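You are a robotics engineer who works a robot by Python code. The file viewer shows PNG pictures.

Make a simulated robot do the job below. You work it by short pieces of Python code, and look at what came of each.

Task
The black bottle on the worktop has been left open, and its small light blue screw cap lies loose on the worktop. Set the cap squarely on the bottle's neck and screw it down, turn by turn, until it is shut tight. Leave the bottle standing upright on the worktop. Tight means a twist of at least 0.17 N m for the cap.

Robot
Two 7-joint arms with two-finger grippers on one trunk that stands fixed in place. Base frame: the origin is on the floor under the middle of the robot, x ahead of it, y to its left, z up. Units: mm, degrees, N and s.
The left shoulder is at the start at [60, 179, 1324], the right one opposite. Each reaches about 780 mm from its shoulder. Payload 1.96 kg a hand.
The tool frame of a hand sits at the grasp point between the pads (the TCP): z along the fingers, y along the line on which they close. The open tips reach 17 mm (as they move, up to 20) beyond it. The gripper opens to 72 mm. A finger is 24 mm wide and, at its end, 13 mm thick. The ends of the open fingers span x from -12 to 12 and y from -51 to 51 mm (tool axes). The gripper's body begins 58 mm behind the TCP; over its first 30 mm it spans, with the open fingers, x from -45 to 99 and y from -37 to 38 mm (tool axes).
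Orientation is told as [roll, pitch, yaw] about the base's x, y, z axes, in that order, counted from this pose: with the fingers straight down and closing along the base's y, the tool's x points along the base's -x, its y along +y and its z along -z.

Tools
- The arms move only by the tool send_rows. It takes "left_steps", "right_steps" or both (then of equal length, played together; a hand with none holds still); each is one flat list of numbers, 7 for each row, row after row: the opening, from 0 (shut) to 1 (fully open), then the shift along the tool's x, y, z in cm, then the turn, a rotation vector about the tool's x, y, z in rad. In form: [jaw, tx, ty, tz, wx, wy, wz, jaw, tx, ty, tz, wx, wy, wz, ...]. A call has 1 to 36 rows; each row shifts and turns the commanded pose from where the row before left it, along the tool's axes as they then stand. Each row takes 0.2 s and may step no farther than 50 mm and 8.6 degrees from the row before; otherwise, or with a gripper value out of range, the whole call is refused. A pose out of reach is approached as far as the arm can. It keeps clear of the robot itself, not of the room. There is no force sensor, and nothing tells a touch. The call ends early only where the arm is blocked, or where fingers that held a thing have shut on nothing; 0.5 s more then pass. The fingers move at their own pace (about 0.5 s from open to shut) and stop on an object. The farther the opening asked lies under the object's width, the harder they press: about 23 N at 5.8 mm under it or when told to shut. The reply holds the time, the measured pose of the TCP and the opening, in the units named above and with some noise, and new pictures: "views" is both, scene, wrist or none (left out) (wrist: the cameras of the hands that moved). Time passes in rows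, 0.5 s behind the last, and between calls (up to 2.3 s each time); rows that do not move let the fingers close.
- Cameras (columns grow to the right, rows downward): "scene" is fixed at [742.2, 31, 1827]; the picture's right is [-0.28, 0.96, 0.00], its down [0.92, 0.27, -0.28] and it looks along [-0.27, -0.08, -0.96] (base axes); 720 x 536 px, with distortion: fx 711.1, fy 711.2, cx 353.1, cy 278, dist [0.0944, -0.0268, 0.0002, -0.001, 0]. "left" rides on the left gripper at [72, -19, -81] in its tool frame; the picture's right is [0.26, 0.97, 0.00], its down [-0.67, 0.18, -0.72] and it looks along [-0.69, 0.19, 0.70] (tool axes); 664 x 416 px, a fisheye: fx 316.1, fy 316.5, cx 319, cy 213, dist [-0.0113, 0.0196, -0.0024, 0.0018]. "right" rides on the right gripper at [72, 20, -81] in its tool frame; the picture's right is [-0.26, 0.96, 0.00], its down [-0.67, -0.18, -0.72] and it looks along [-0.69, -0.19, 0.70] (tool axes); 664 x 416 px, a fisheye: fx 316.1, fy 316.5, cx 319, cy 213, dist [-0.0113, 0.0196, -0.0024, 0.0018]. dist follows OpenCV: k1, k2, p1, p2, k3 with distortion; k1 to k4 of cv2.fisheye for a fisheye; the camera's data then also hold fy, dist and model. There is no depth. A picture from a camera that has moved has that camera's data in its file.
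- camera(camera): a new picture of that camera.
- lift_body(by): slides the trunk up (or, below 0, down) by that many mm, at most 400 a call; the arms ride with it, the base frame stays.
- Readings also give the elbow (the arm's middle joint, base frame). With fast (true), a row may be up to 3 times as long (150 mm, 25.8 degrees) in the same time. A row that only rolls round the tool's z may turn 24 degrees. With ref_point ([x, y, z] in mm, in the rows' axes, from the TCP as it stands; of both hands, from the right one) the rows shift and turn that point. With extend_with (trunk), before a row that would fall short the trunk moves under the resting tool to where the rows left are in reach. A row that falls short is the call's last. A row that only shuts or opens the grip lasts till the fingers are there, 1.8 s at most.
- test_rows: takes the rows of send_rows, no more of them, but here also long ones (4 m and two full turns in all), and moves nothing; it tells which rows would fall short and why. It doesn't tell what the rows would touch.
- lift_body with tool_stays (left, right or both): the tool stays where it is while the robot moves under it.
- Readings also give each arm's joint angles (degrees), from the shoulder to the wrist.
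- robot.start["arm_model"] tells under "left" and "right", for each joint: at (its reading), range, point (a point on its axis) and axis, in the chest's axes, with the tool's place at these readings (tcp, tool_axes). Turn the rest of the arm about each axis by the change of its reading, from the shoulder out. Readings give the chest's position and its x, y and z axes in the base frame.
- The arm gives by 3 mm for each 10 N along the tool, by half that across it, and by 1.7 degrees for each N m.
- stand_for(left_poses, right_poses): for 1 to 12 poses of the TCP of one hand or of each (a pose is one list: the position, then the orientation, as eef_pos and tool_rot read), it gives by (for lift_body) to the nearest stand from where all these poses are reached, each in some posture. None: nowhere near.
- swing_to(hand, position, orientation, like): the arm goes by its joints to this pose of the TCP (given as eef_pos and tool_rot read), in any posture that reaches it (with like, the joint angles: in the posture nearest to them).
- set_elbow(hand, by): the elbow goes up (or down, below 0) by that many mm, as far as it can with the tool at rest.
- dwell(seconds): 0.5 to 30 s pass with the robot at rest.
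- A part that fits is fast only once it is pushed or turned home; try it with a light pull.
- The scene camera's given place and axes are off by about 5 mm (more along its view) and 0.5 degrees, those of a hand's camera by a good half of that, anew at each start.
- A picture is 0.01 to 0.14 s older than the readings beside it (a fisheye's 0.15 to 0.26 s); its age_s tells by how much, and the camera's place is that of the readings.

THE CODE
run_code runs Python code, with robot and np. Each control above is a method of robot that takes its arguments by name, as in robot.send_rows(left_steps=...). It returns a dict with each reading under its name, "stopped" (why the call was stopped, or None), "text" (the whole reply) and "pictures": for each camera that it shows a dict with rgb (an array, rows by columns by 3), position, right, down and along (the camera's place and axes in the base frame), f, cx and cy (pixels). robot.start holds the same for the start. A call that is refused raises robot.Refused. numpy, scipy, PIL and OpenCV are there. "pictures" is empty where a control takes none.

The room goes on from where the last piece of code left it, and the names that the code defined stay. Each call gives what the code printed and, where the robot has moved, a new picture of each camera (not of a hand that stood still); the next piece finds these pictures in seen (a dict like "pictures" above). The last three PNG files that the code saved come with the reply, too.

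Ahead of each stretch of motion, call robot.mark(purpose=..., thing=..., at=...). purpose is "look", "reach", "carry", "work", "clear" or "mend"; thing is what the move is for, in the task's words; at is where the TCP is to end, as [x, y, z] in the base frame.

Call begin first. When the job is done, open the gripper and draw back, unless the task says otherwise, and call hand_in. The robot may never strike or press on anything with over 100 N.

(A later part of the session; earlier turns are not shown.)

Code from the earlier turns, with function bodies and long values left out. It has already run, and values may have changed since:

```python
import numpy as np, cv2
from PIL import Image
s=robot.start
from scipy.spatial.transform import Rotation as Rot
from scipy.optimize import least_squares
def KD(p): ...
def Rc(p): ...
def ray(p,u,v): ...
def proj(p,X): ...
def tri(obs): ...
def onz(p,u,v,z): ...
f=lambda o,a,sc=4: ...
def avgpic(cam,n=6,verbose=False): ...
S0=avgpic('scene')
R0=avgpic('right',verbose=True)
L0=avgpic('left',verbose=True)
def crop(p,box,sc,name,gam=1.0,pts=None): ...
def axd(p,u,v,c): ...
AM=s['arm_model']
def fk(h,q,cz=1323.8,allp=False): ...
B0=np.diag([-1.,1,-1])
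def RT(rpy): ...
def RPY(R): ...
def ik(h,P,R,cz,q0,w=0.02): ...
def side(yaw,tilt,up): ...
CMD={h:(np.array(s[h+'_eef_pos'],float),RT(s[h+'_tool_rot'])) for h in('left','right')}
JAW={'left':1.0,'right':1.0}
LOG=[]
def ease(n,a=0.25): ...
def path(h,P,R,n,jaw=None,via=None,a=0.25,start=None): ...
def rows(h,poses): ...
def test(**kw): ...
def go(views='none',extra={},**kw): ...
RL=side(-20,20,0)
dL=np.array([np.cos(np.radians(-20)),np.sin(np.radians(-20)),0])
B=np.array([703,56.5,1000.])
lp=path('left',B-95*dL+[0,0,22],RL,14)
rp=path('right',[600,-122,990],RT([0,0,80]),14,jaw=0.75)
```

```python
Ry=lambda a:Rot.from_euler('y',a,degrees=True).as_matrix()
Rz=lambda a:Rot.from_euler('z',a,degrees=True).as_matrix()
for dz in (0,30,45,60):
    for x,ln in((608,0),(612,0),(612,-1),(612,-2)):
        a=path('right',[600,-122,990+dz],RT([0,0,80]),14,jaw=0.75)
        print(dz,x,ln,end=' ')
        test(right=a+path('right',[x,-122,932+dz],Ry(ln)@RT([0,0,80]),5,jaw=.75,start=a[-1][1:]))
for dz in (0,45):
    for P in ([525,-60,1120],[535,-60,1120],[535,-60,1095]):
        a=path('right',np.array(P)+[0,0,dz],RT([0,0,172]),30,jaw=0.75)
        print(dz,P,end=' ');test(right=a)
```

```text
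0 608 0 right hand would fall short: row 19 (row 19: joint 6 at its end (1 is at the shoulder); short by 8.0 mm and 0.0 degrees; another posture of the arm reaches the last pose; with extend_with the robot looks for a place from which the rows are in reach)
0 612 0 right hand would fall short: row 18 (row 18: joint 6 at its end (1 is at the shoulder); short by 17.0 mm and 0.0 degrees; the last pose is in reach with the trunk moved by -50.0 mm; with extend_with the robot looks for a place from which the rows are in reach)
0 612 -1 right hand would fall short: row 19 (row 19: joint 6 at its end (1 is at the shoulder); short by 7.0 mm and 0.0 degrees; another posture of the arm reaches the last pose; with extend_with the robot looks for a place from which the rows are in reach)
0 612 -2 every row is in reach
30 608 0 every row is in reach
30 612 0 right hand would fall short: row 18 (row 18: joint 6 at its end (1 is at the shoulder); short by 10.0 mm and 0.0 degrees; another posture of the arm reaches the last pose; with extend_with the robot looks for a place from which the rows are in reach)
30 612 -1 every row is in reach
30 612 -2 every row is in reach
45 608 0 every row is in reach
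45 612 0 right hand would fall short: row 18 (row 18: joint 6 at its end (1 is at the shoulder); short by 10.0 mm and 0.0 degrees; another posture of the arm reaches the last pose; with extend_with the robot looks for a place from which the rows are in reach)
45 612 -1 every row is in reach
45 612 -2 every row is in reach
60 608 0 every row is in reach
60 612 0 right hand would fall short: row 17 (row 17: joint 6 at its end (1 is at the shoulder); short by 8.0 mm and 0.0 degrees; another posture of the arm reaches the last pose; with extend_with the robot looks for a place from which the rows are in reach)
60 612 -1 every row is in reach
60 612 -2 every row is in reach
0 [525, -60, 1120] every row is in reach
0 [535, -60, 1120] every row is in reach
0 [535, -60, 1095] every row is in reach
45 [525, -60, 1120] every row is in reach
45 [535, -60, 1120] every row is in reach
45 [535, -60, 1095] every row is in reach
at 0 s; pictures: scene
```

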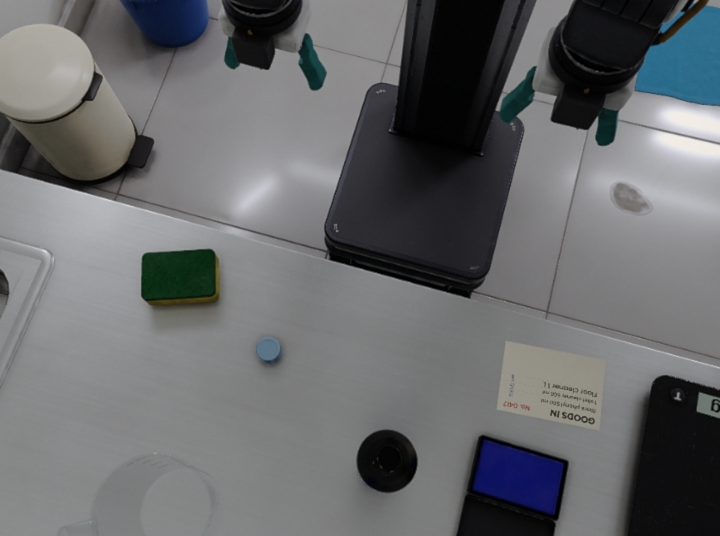

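```python
robot.mark(purpose="reach",thing="light blue screw cap and black bottle",at=[598,-122,985])
r=robot.lift_body(by=-40);print(r['text']);LOG.append(r)
for h in CMD: CMD[h]=(CMD[h][0]+[0,0,-40],CMD[h][1])
R1=avgpic('right');L1=avgpic('left')
lp=path('left',B-95*dL+[0,0,22],RL,14)
rp=path('right',[598,-122,985],RT([0,0,85]),14,jaw=0.75)
r=go(left=lp,right=rp)
R2=avgpic('right');L2=avgpic('left');S2=avgpic('scene')
```

```text
time: 1.2
left_eef_pos: [383.4, 121.4, 1213.6]
left_tool_rot: [0.0, -0.2, 0.0]
left_finger_gap: 72.1
left_joint angles: [-9.5, 3.1, 0.6, 121.5, 0.0, 55.2, 10.1]
left_elbow: [109.3, 170.1, 1550.7]
right_eef_pos: [370.5, -158.2, 1159.6]
right_tool_rot: [-0.1, 0.0, 0.0]
right_finger_gap: 72.1
right_joint angles: [-14.9, 7.0, -11.5, 128.8, 2.0, 44.5, 2.1]
right_elbow: [126.2, -168.7, 1550.2]
trunk travel left (down, up): [-829.0, 161.0]
chest position: [0.3, -0.5, 1283.2]
chest axes: [[1.0, 0.0, -0.001], [0.0, 1.0, 0.0001], [0.001, -0.0001, 1.0]]
time: 5.1
left_eef_pos: [611.4, 89.7, 1024.2]
left_tool_rot: [-0.4, -70.1, -19.6]
left_finger_gap: 72.1
left_joint angles: [12.9, 65.2, 19.1, 99.7, -21.4, -48.5, -10.9]
left_elbow: [314.1, 225.6, 1366.1]
right_eef_pos: [595.9, -121.1, 985.8]
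right_tool_rot: [0.1, -0.3, 84.9]
right_finger_gap: 54.1
right_joint angles: [-2.0, 71.4, 7.7, 56.1, -8.8, 52.8, -74.9]
right_elbow: [323.3, -163.5, 1337.5]
left joints allow a turn about the tool's z of: [250.0, -240.0]
right joints allow a turn about the tool's z of: [260.0, -100.0]
trunk travel left (down, up): [-829.0, 161.0]
chest position: [3.5, 0.6, 1284.3]
chest axes: [[1.0, 0.0, -0.0029], [0.0, 1.0, -0.0001], [0.0029, 0.0001, 1.0]]
cmd left [ 613.7   89.  1022. ] [ -0. -70. -20.]
cmd right [ 598. -122.  985.] [ 0.  0. 85.]
at 5 s; pictures: scene, right, left
```

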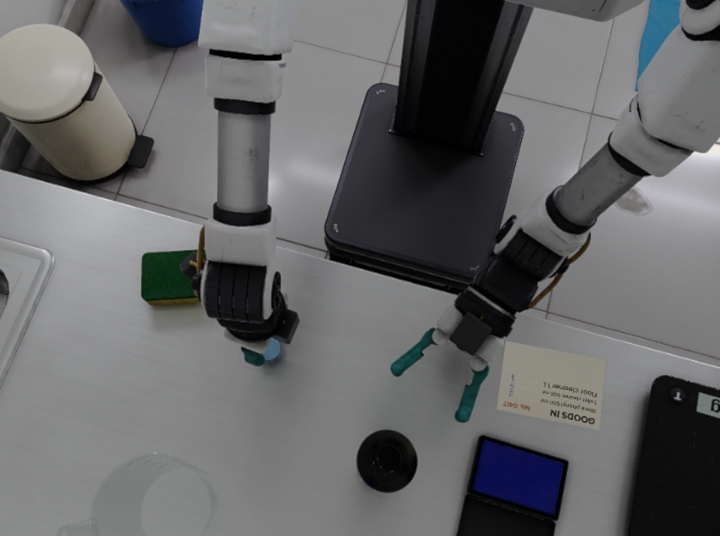

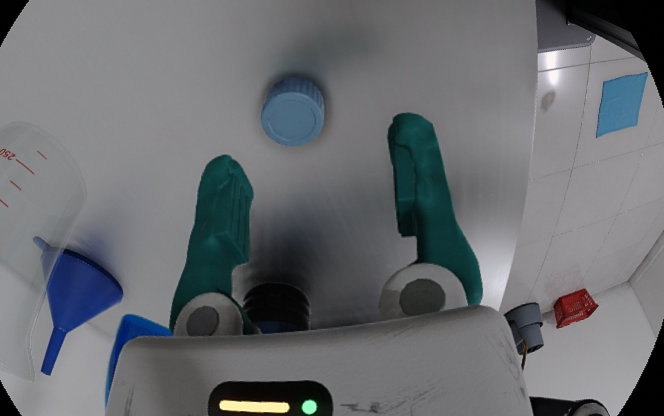

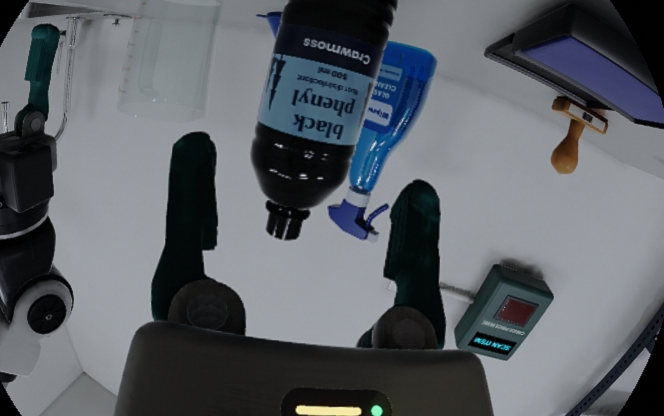

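```python
np.set_printoptions(precision=2,suppress=True,linewidth=160)
def camtool(p,r,h):
    R=RT(r[h+'_tool_rot']);return R.T@(p['position']-np.array(r[h+'_eef_pos'])),(R.T@p['along']*100),(R.T@p['right']*100)
for p,rr in((R0,s),(R1,LOG[0]),(R2,LOG[1])): print('R',*camtool(p,rr,'right'))
for p,rr in((L0,s),(L1,LOG[0]),(L2,LOG[1])): print('L',*camtool(p,rr,'left'))
crop(R2,(245,60,345,160),9,'a.png',0.8)
crop(L2,(140,0,460,300),4,'b.png',0.5)
crop(S2,(340,300,520,500),5,'c.png',0.7,pts=proj(S2,[np.array(r['left_eef_pos'])+RT(r['left_tool_rot'])@np.array([0,y,z]) for y in(-51,-36,0,36,51) for z in(-20,0,17)]))
```

```text
R [ 73.    18.56 -78.83] [-68.84 -18.7   70.07] [-26.38  96.46  -0.18]
R [ 72.3   20.36 -79.84] [-68.84 -18.67  70.08] [-26.25  96.49  -0.08]
R [ 73.34  17.75 -79.45] [-68.93 -18.8   69.97] [-26.41  96.45  -0.1 ]
L [ 72.61 -19.2  -81.95] [-69.12  18.63  69.83] [26.07 96.54  0.06]
L [ 71.52 -17.7  -81.65] [-68.88  18.73  70.04] [26.22 96.5  -0.02]
L [ 70.97 -20.55 -80.16] [-68.88  18.91  69.98] [26.27 96.49 -0.23]
at 5 s; pictures: a.png, b.png, c.png
```

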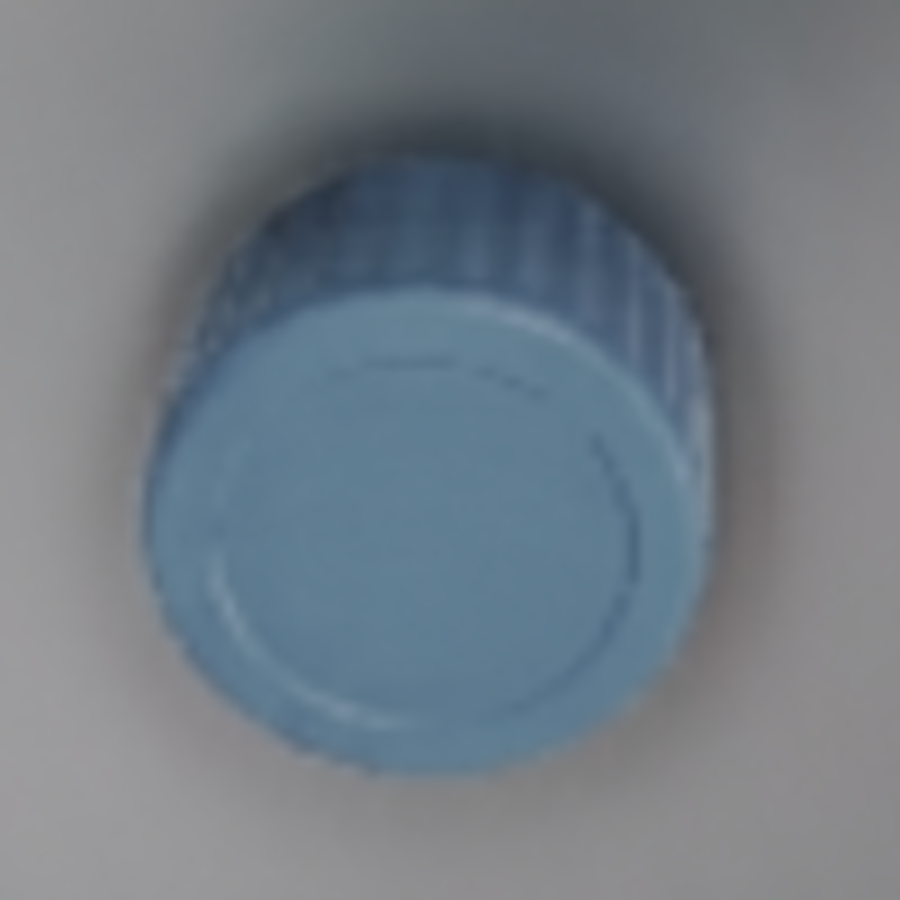

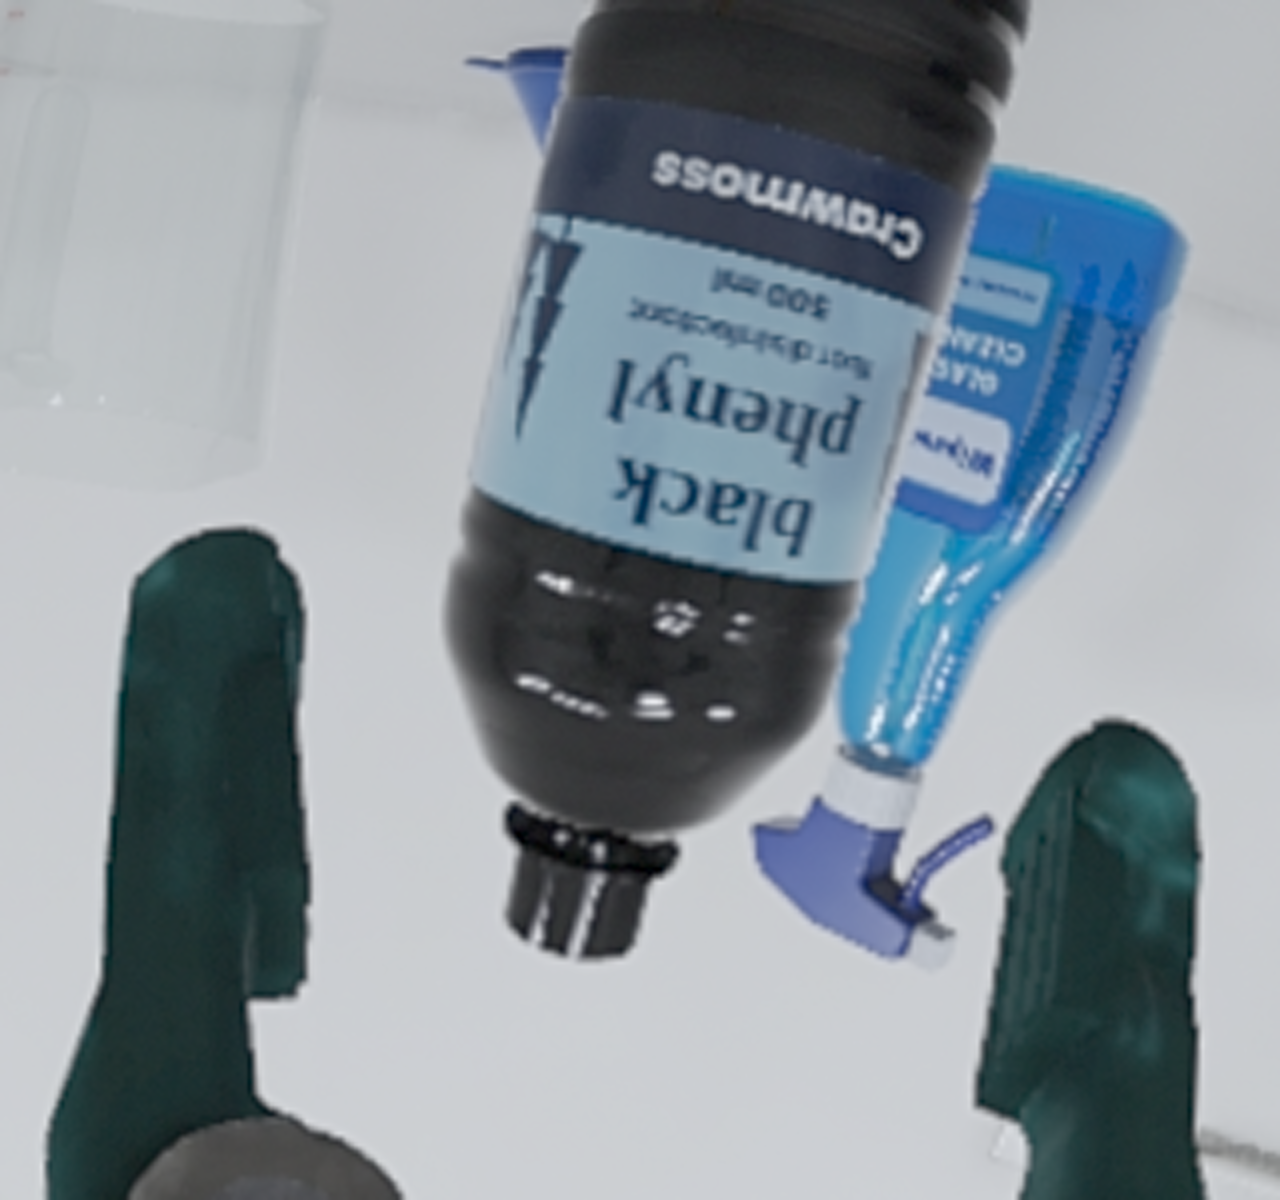

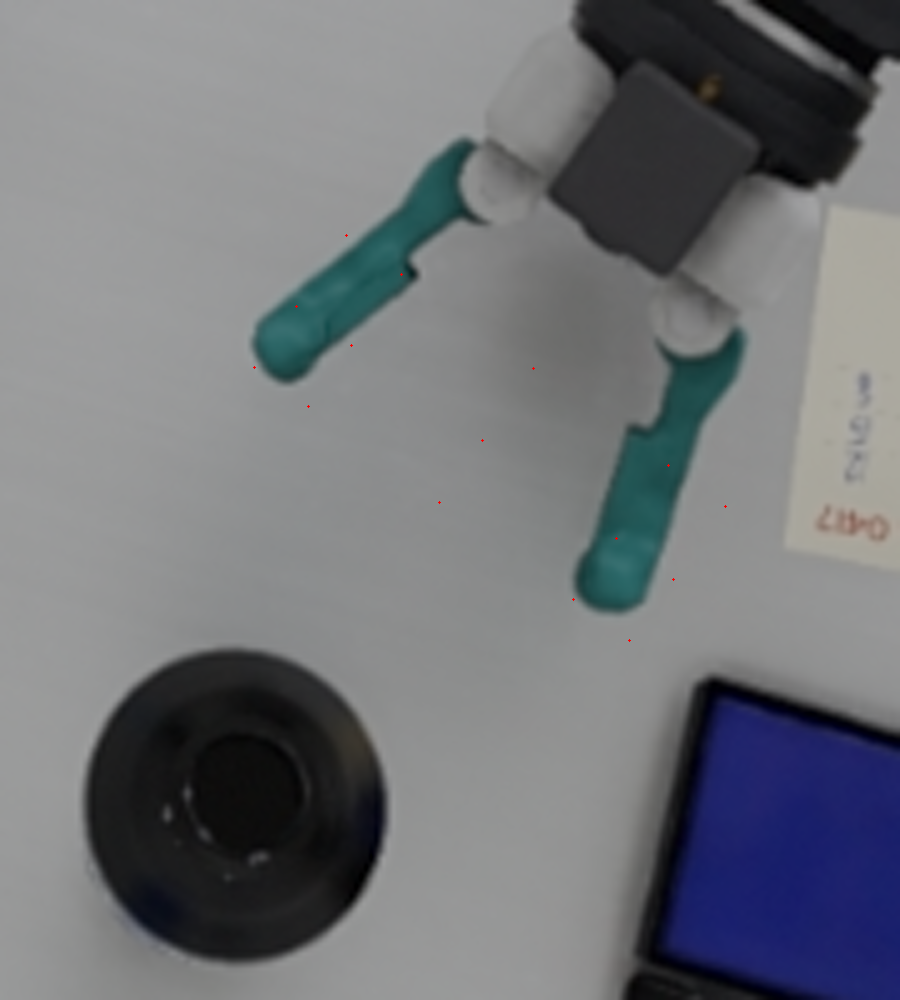

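```python
capT=[f((245,60),a,9) for a in [(148,520),(165,600),(215,680),(300,748),(420,777),(520,760),(610,708),(675,630),(703,540),(680,450),(625,375),(540,315),(430,286),(320,302),(230,360),(175,435)]]
capB=[f((245,60),a,9) for a in [(250,235),(330,177),(430,153),(530,168),(610,212),(675,280)]]
def circfit(Q):
    Q=np.array(Q)[:,:2];r=least_squares(lambda x:np.linalg.norm(Q-x[:2],axis=1)-x[2],[*Q.mean(0),15]);return r.x,np.std(r.fun)
for z in(920,924,928,932): print(z,*circfit([onz(R2,*a,z) for a in capT]), onz(S0,*f((230,310),(153,157)),z),onz(R0,*f((350,140),(141,161)),z),onz(L0,*f((110,100),(113,139)),z))
for z in(900,904,908,912): print(z,*circfit([onz(R2,*a,z) for a in capB]))
Le=[(560,110),(535,200),(503,350),(473,480)];Re=[(970,215),(940,310),(900,460),(868,575)]
for c in [(703,56.5),(706,56),(709,55)]:
    print(c,[axd(L2,*f((140,0),a,4),c) for a in Le+Re+[(445,620),(505,820),(678,855),(504,920),(637,945)]])
crop(R2,(160,100,500,345),4,'a.png',0.6)
crop(R0,(160,100,500,345),4,'b.png',0.6)
crop(L2,(0,0,110,260),5,'c.png',0.5)
```

```text
920 [ 612.5  -122.69   16.01] 0.24612352078168834 [ 607.18 -123.04  920.  ] [ 608.8  -122.17  920.  ] [ 621.04 -130.8   920.  ]
924 [ 611.37 -124.64   15.56] 0.2393292206910956 [ 607.78 -122.36  924.  ] [ 605.33 -122.36  924.  ] [ 618.05 -128.56  924.  ]
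928 [ 610.25 -126.58   15.12] 0.23253492060050074 [ 608.37 -121.68  928.  ] [ 601.87 -122.54  928.  ] [ 615.06 -126.31  928.  ]
932 [ 609.13 -128.52   14.68] 0.22574062050990382 [ 608.97 -121.    932.  ] [ 598.41 -122.73  932.  ] [ 612.07 -124.07  932.  ]
900 [ 612.27 -122.95   16.18] 0.08429519793476463
904 [ 611.29 -124.65   15.79] 0.08225043873683877
908 [ 610.31 -126.35   15.4 ] 0.08020567953892452
912 [ 609.33 -128.05   15.01] 0.0781609203409425
(703, 56.5) [(32.3, 961.3), (32.6, 975.6), (32.0, 999.2), (32.3, 1019.9), (-31.1, 961.3), (-30.7, 976.8), (-31.3, 1000.9), (-31.5, 1019.7), (32.3, 1043.0), (16.1, 1076.6), (-14.3, 1075.6), (12.9, 1096.0), (-11.4, 1094.8)]
(706, 56) [(33.0, 960.9), (33.3, 975.5), (32.7, 999.4), (33.0, 1020.5), (-31.3, 960.9), (-30.9, 976.7), (-31.5, 1001.2), (-31.8, 1020.2), (33.0, 1043.9), (16.6, 1078.0), (-14.3, 1077.0), (13.3, 1097.7), (-11.3, 1096.5)]
(709, 55) [(33.3, 960.5), (33.6, 975.4), (33.0, 999.6), (33.3, 1021.0), (-32.1, 960.6), (-31.7, 976.6), (-32.2, 1001.4), (-32.5, 1020.8), (33.3, 1044.9), (16.6, 1079.4), (-14.8, 1078.4), (13.3, 1099.4), (-11.7, 1098.3)]
at 5 s; pictures: a.png, b.png, c.png
```

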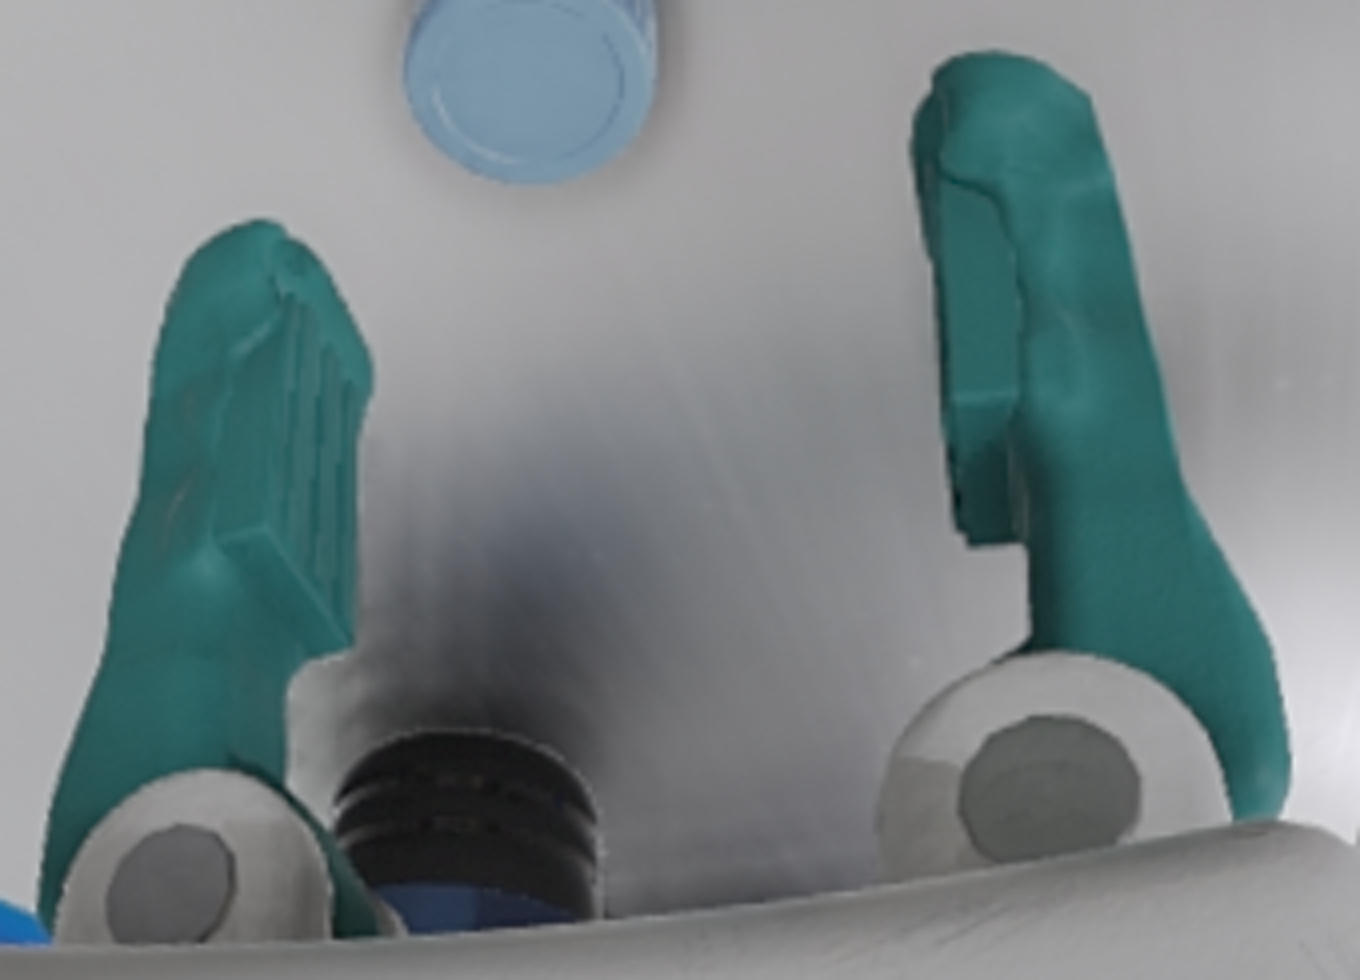

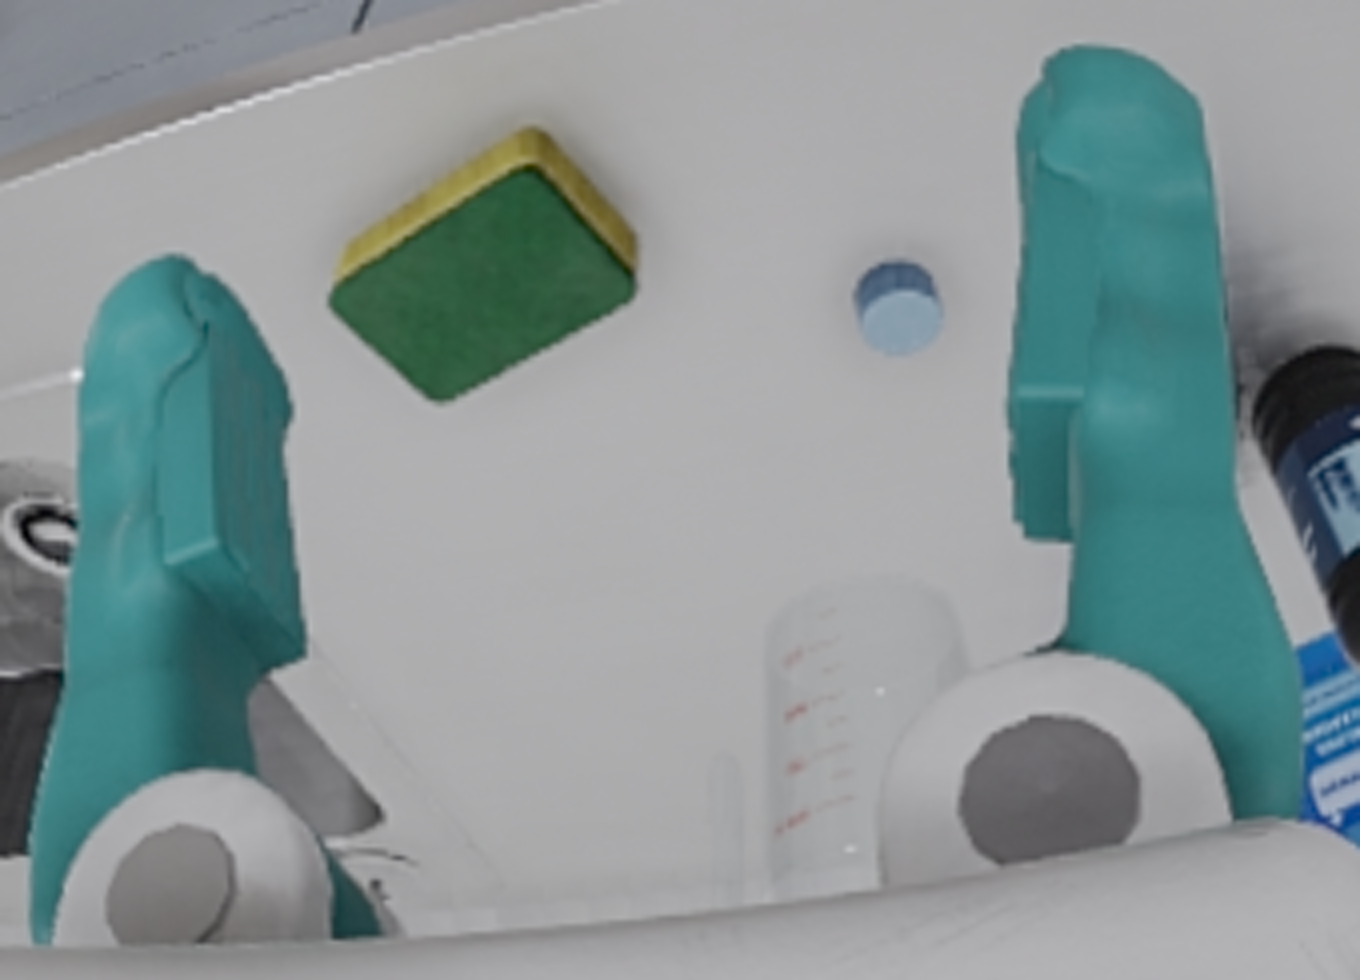

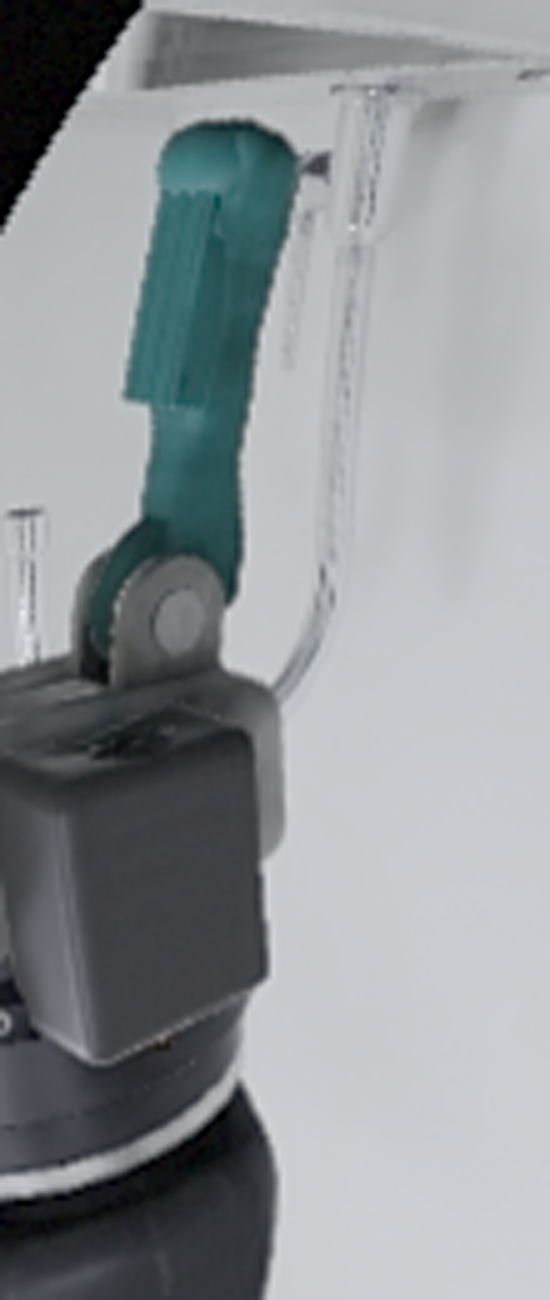

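```python
crop(L0,(140,115,480,360),4,'a.png',0.6)
def mosaic(items,name,gam=0.7):
    ims=[]
    for p,box,sc in items:
        crop(p,box,sc,'/tmp/t.bmp',gam);ims.append(Image.open('/tmp/t.bmp').copy())
    W=max(i.width for i in ims);H=max(i.height for i in ims);M=Image.new('RGB',(2*W,H*((len(ims)+1)//2)))
    for k,i in enumerate(ims):M.paste(i,((k%2)*W,(k//2)*H))
    M.save(name)
mosaic([(R0,(520,70,640,230),5),(L0,(295,95,415,255),5)],'b.png')
mosaic([(S0,(460,330,620,530),4),(R1,(520,80,664,280),4)],'c.png')
```

```text
at 5 s; pictures: a.png, b.png, c.png
```

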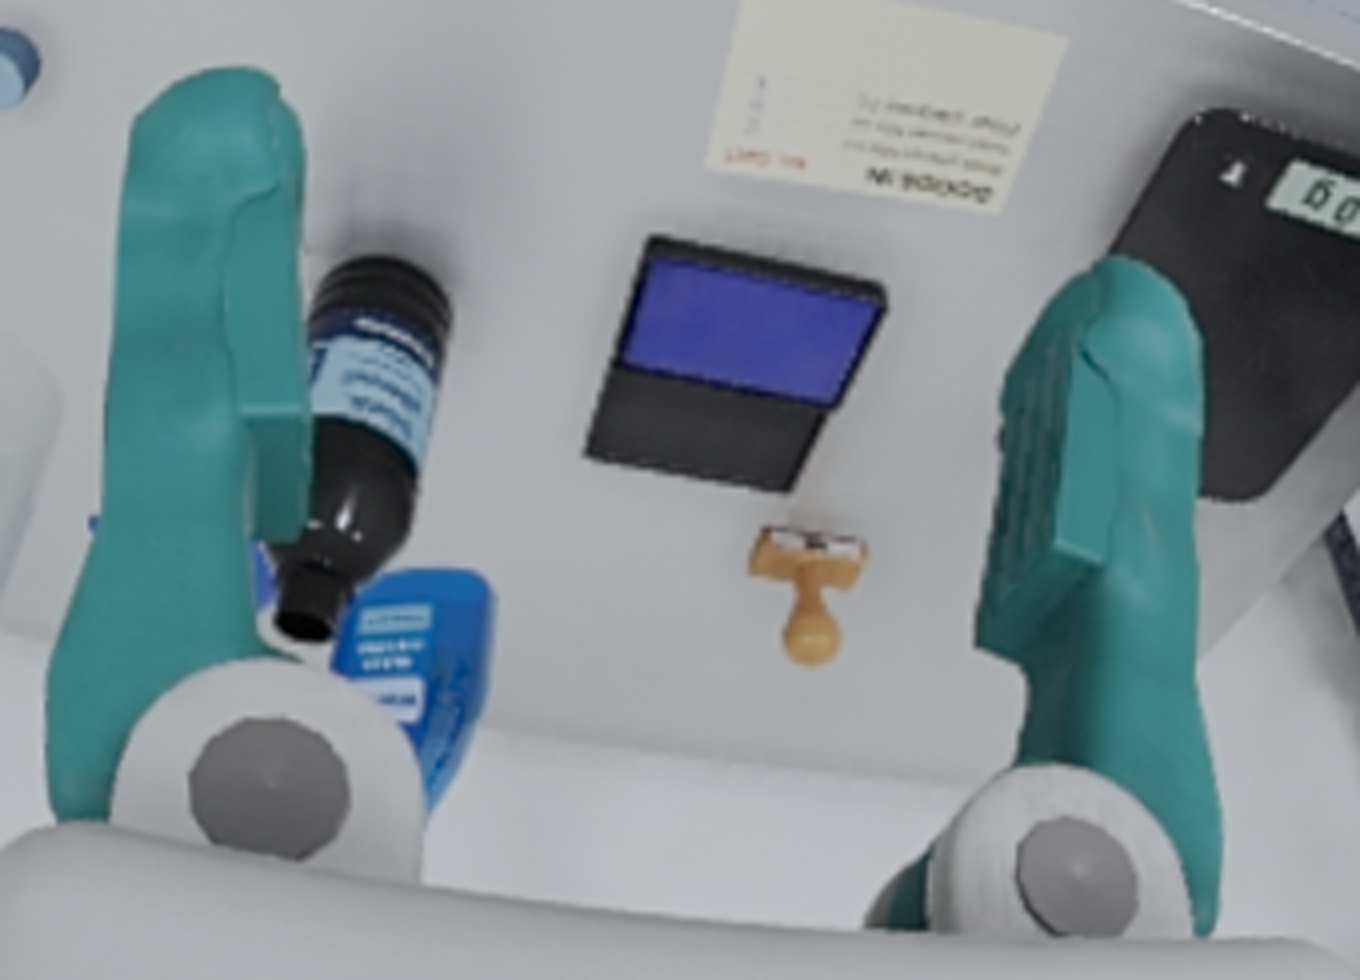

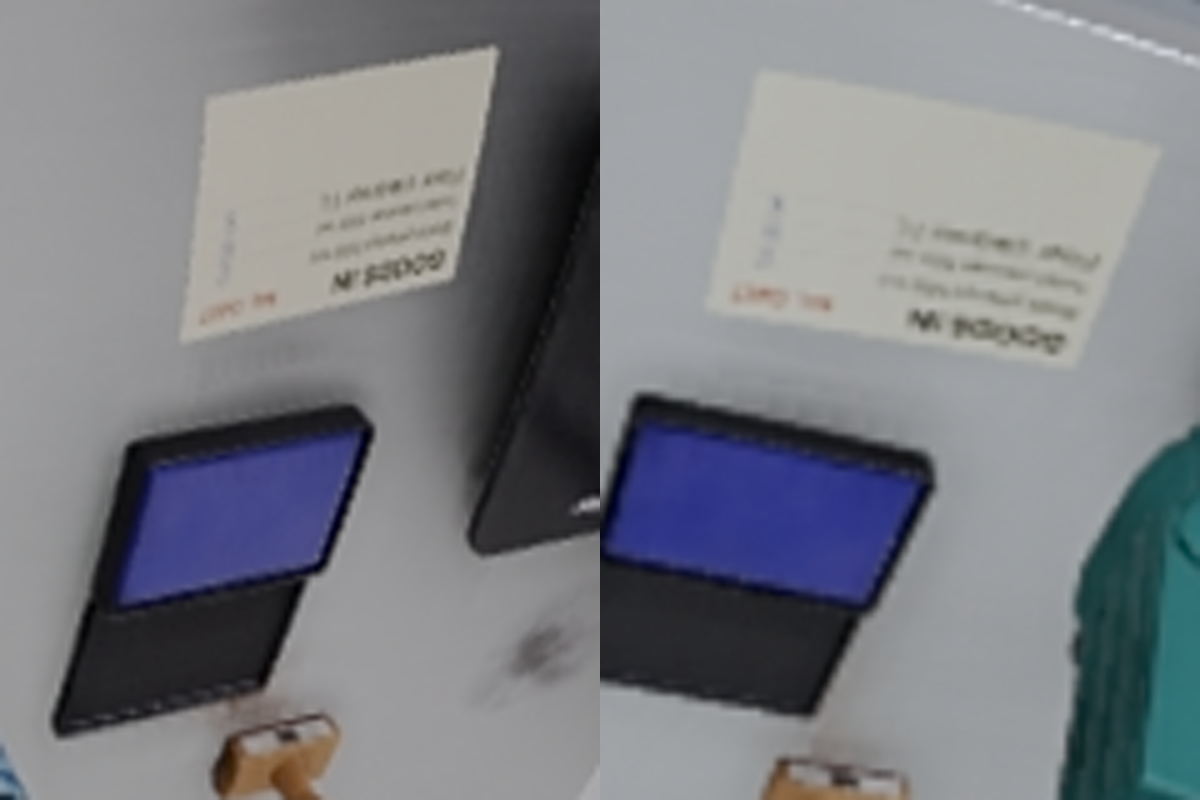

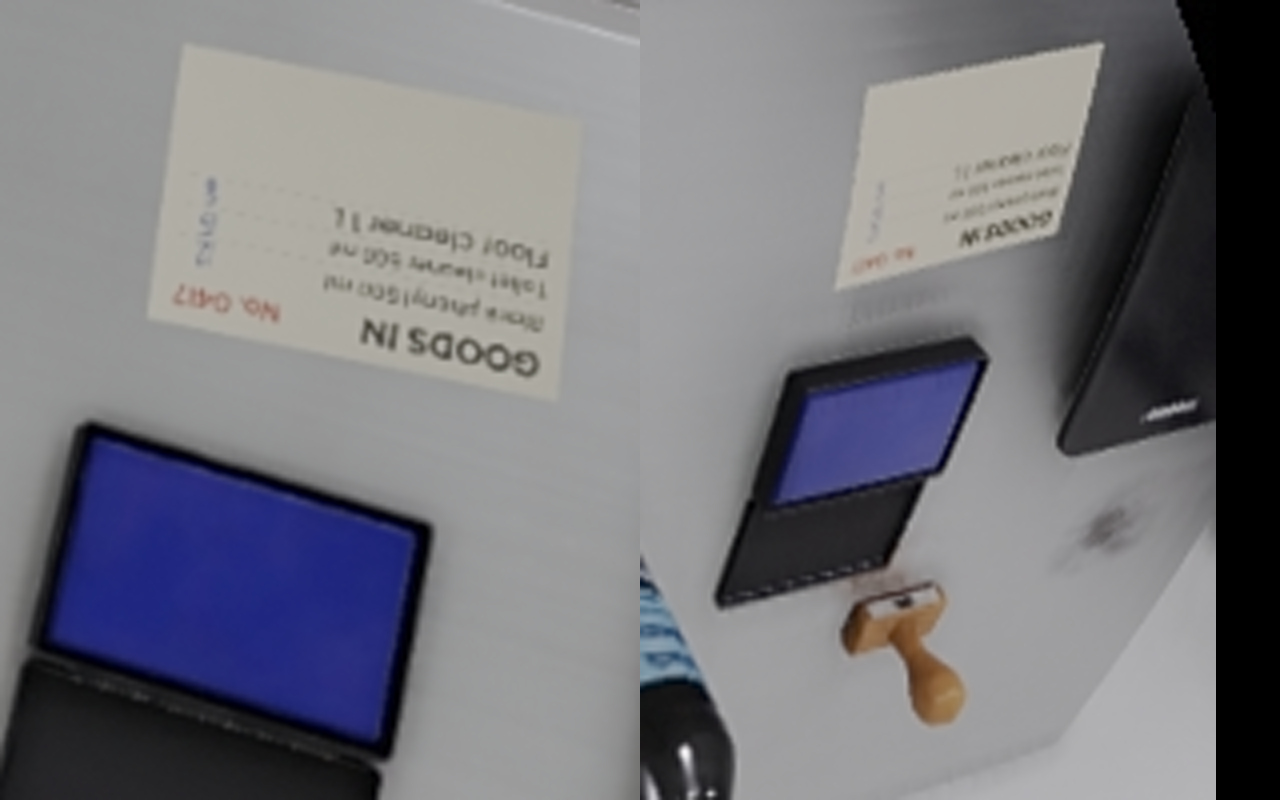

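```python
mosaic([(R0,(185,220,255,280),9),(R0,(395,185,465,245),9),(R2,(200,215,270,275),9),(R2,(380,185,450,245),9)],'a.png',0.6)
mosaic([(L0,(175,200,245,260),9),(L0,(365,235,435,295),9),(S0,(490,55,630,175),4),(S0,(210,0,350,120),4)],'b.png',0.6)
mosaic([(R2,(235,275,320,340),7),(S2,(225,305,310,370),7),(R0,(355,155,415,200),10),(L0,(110,110,170,155),10)],'c.png',0.6)
```

```text
at 5 s; pictures: a.png, b.png, c.png
```

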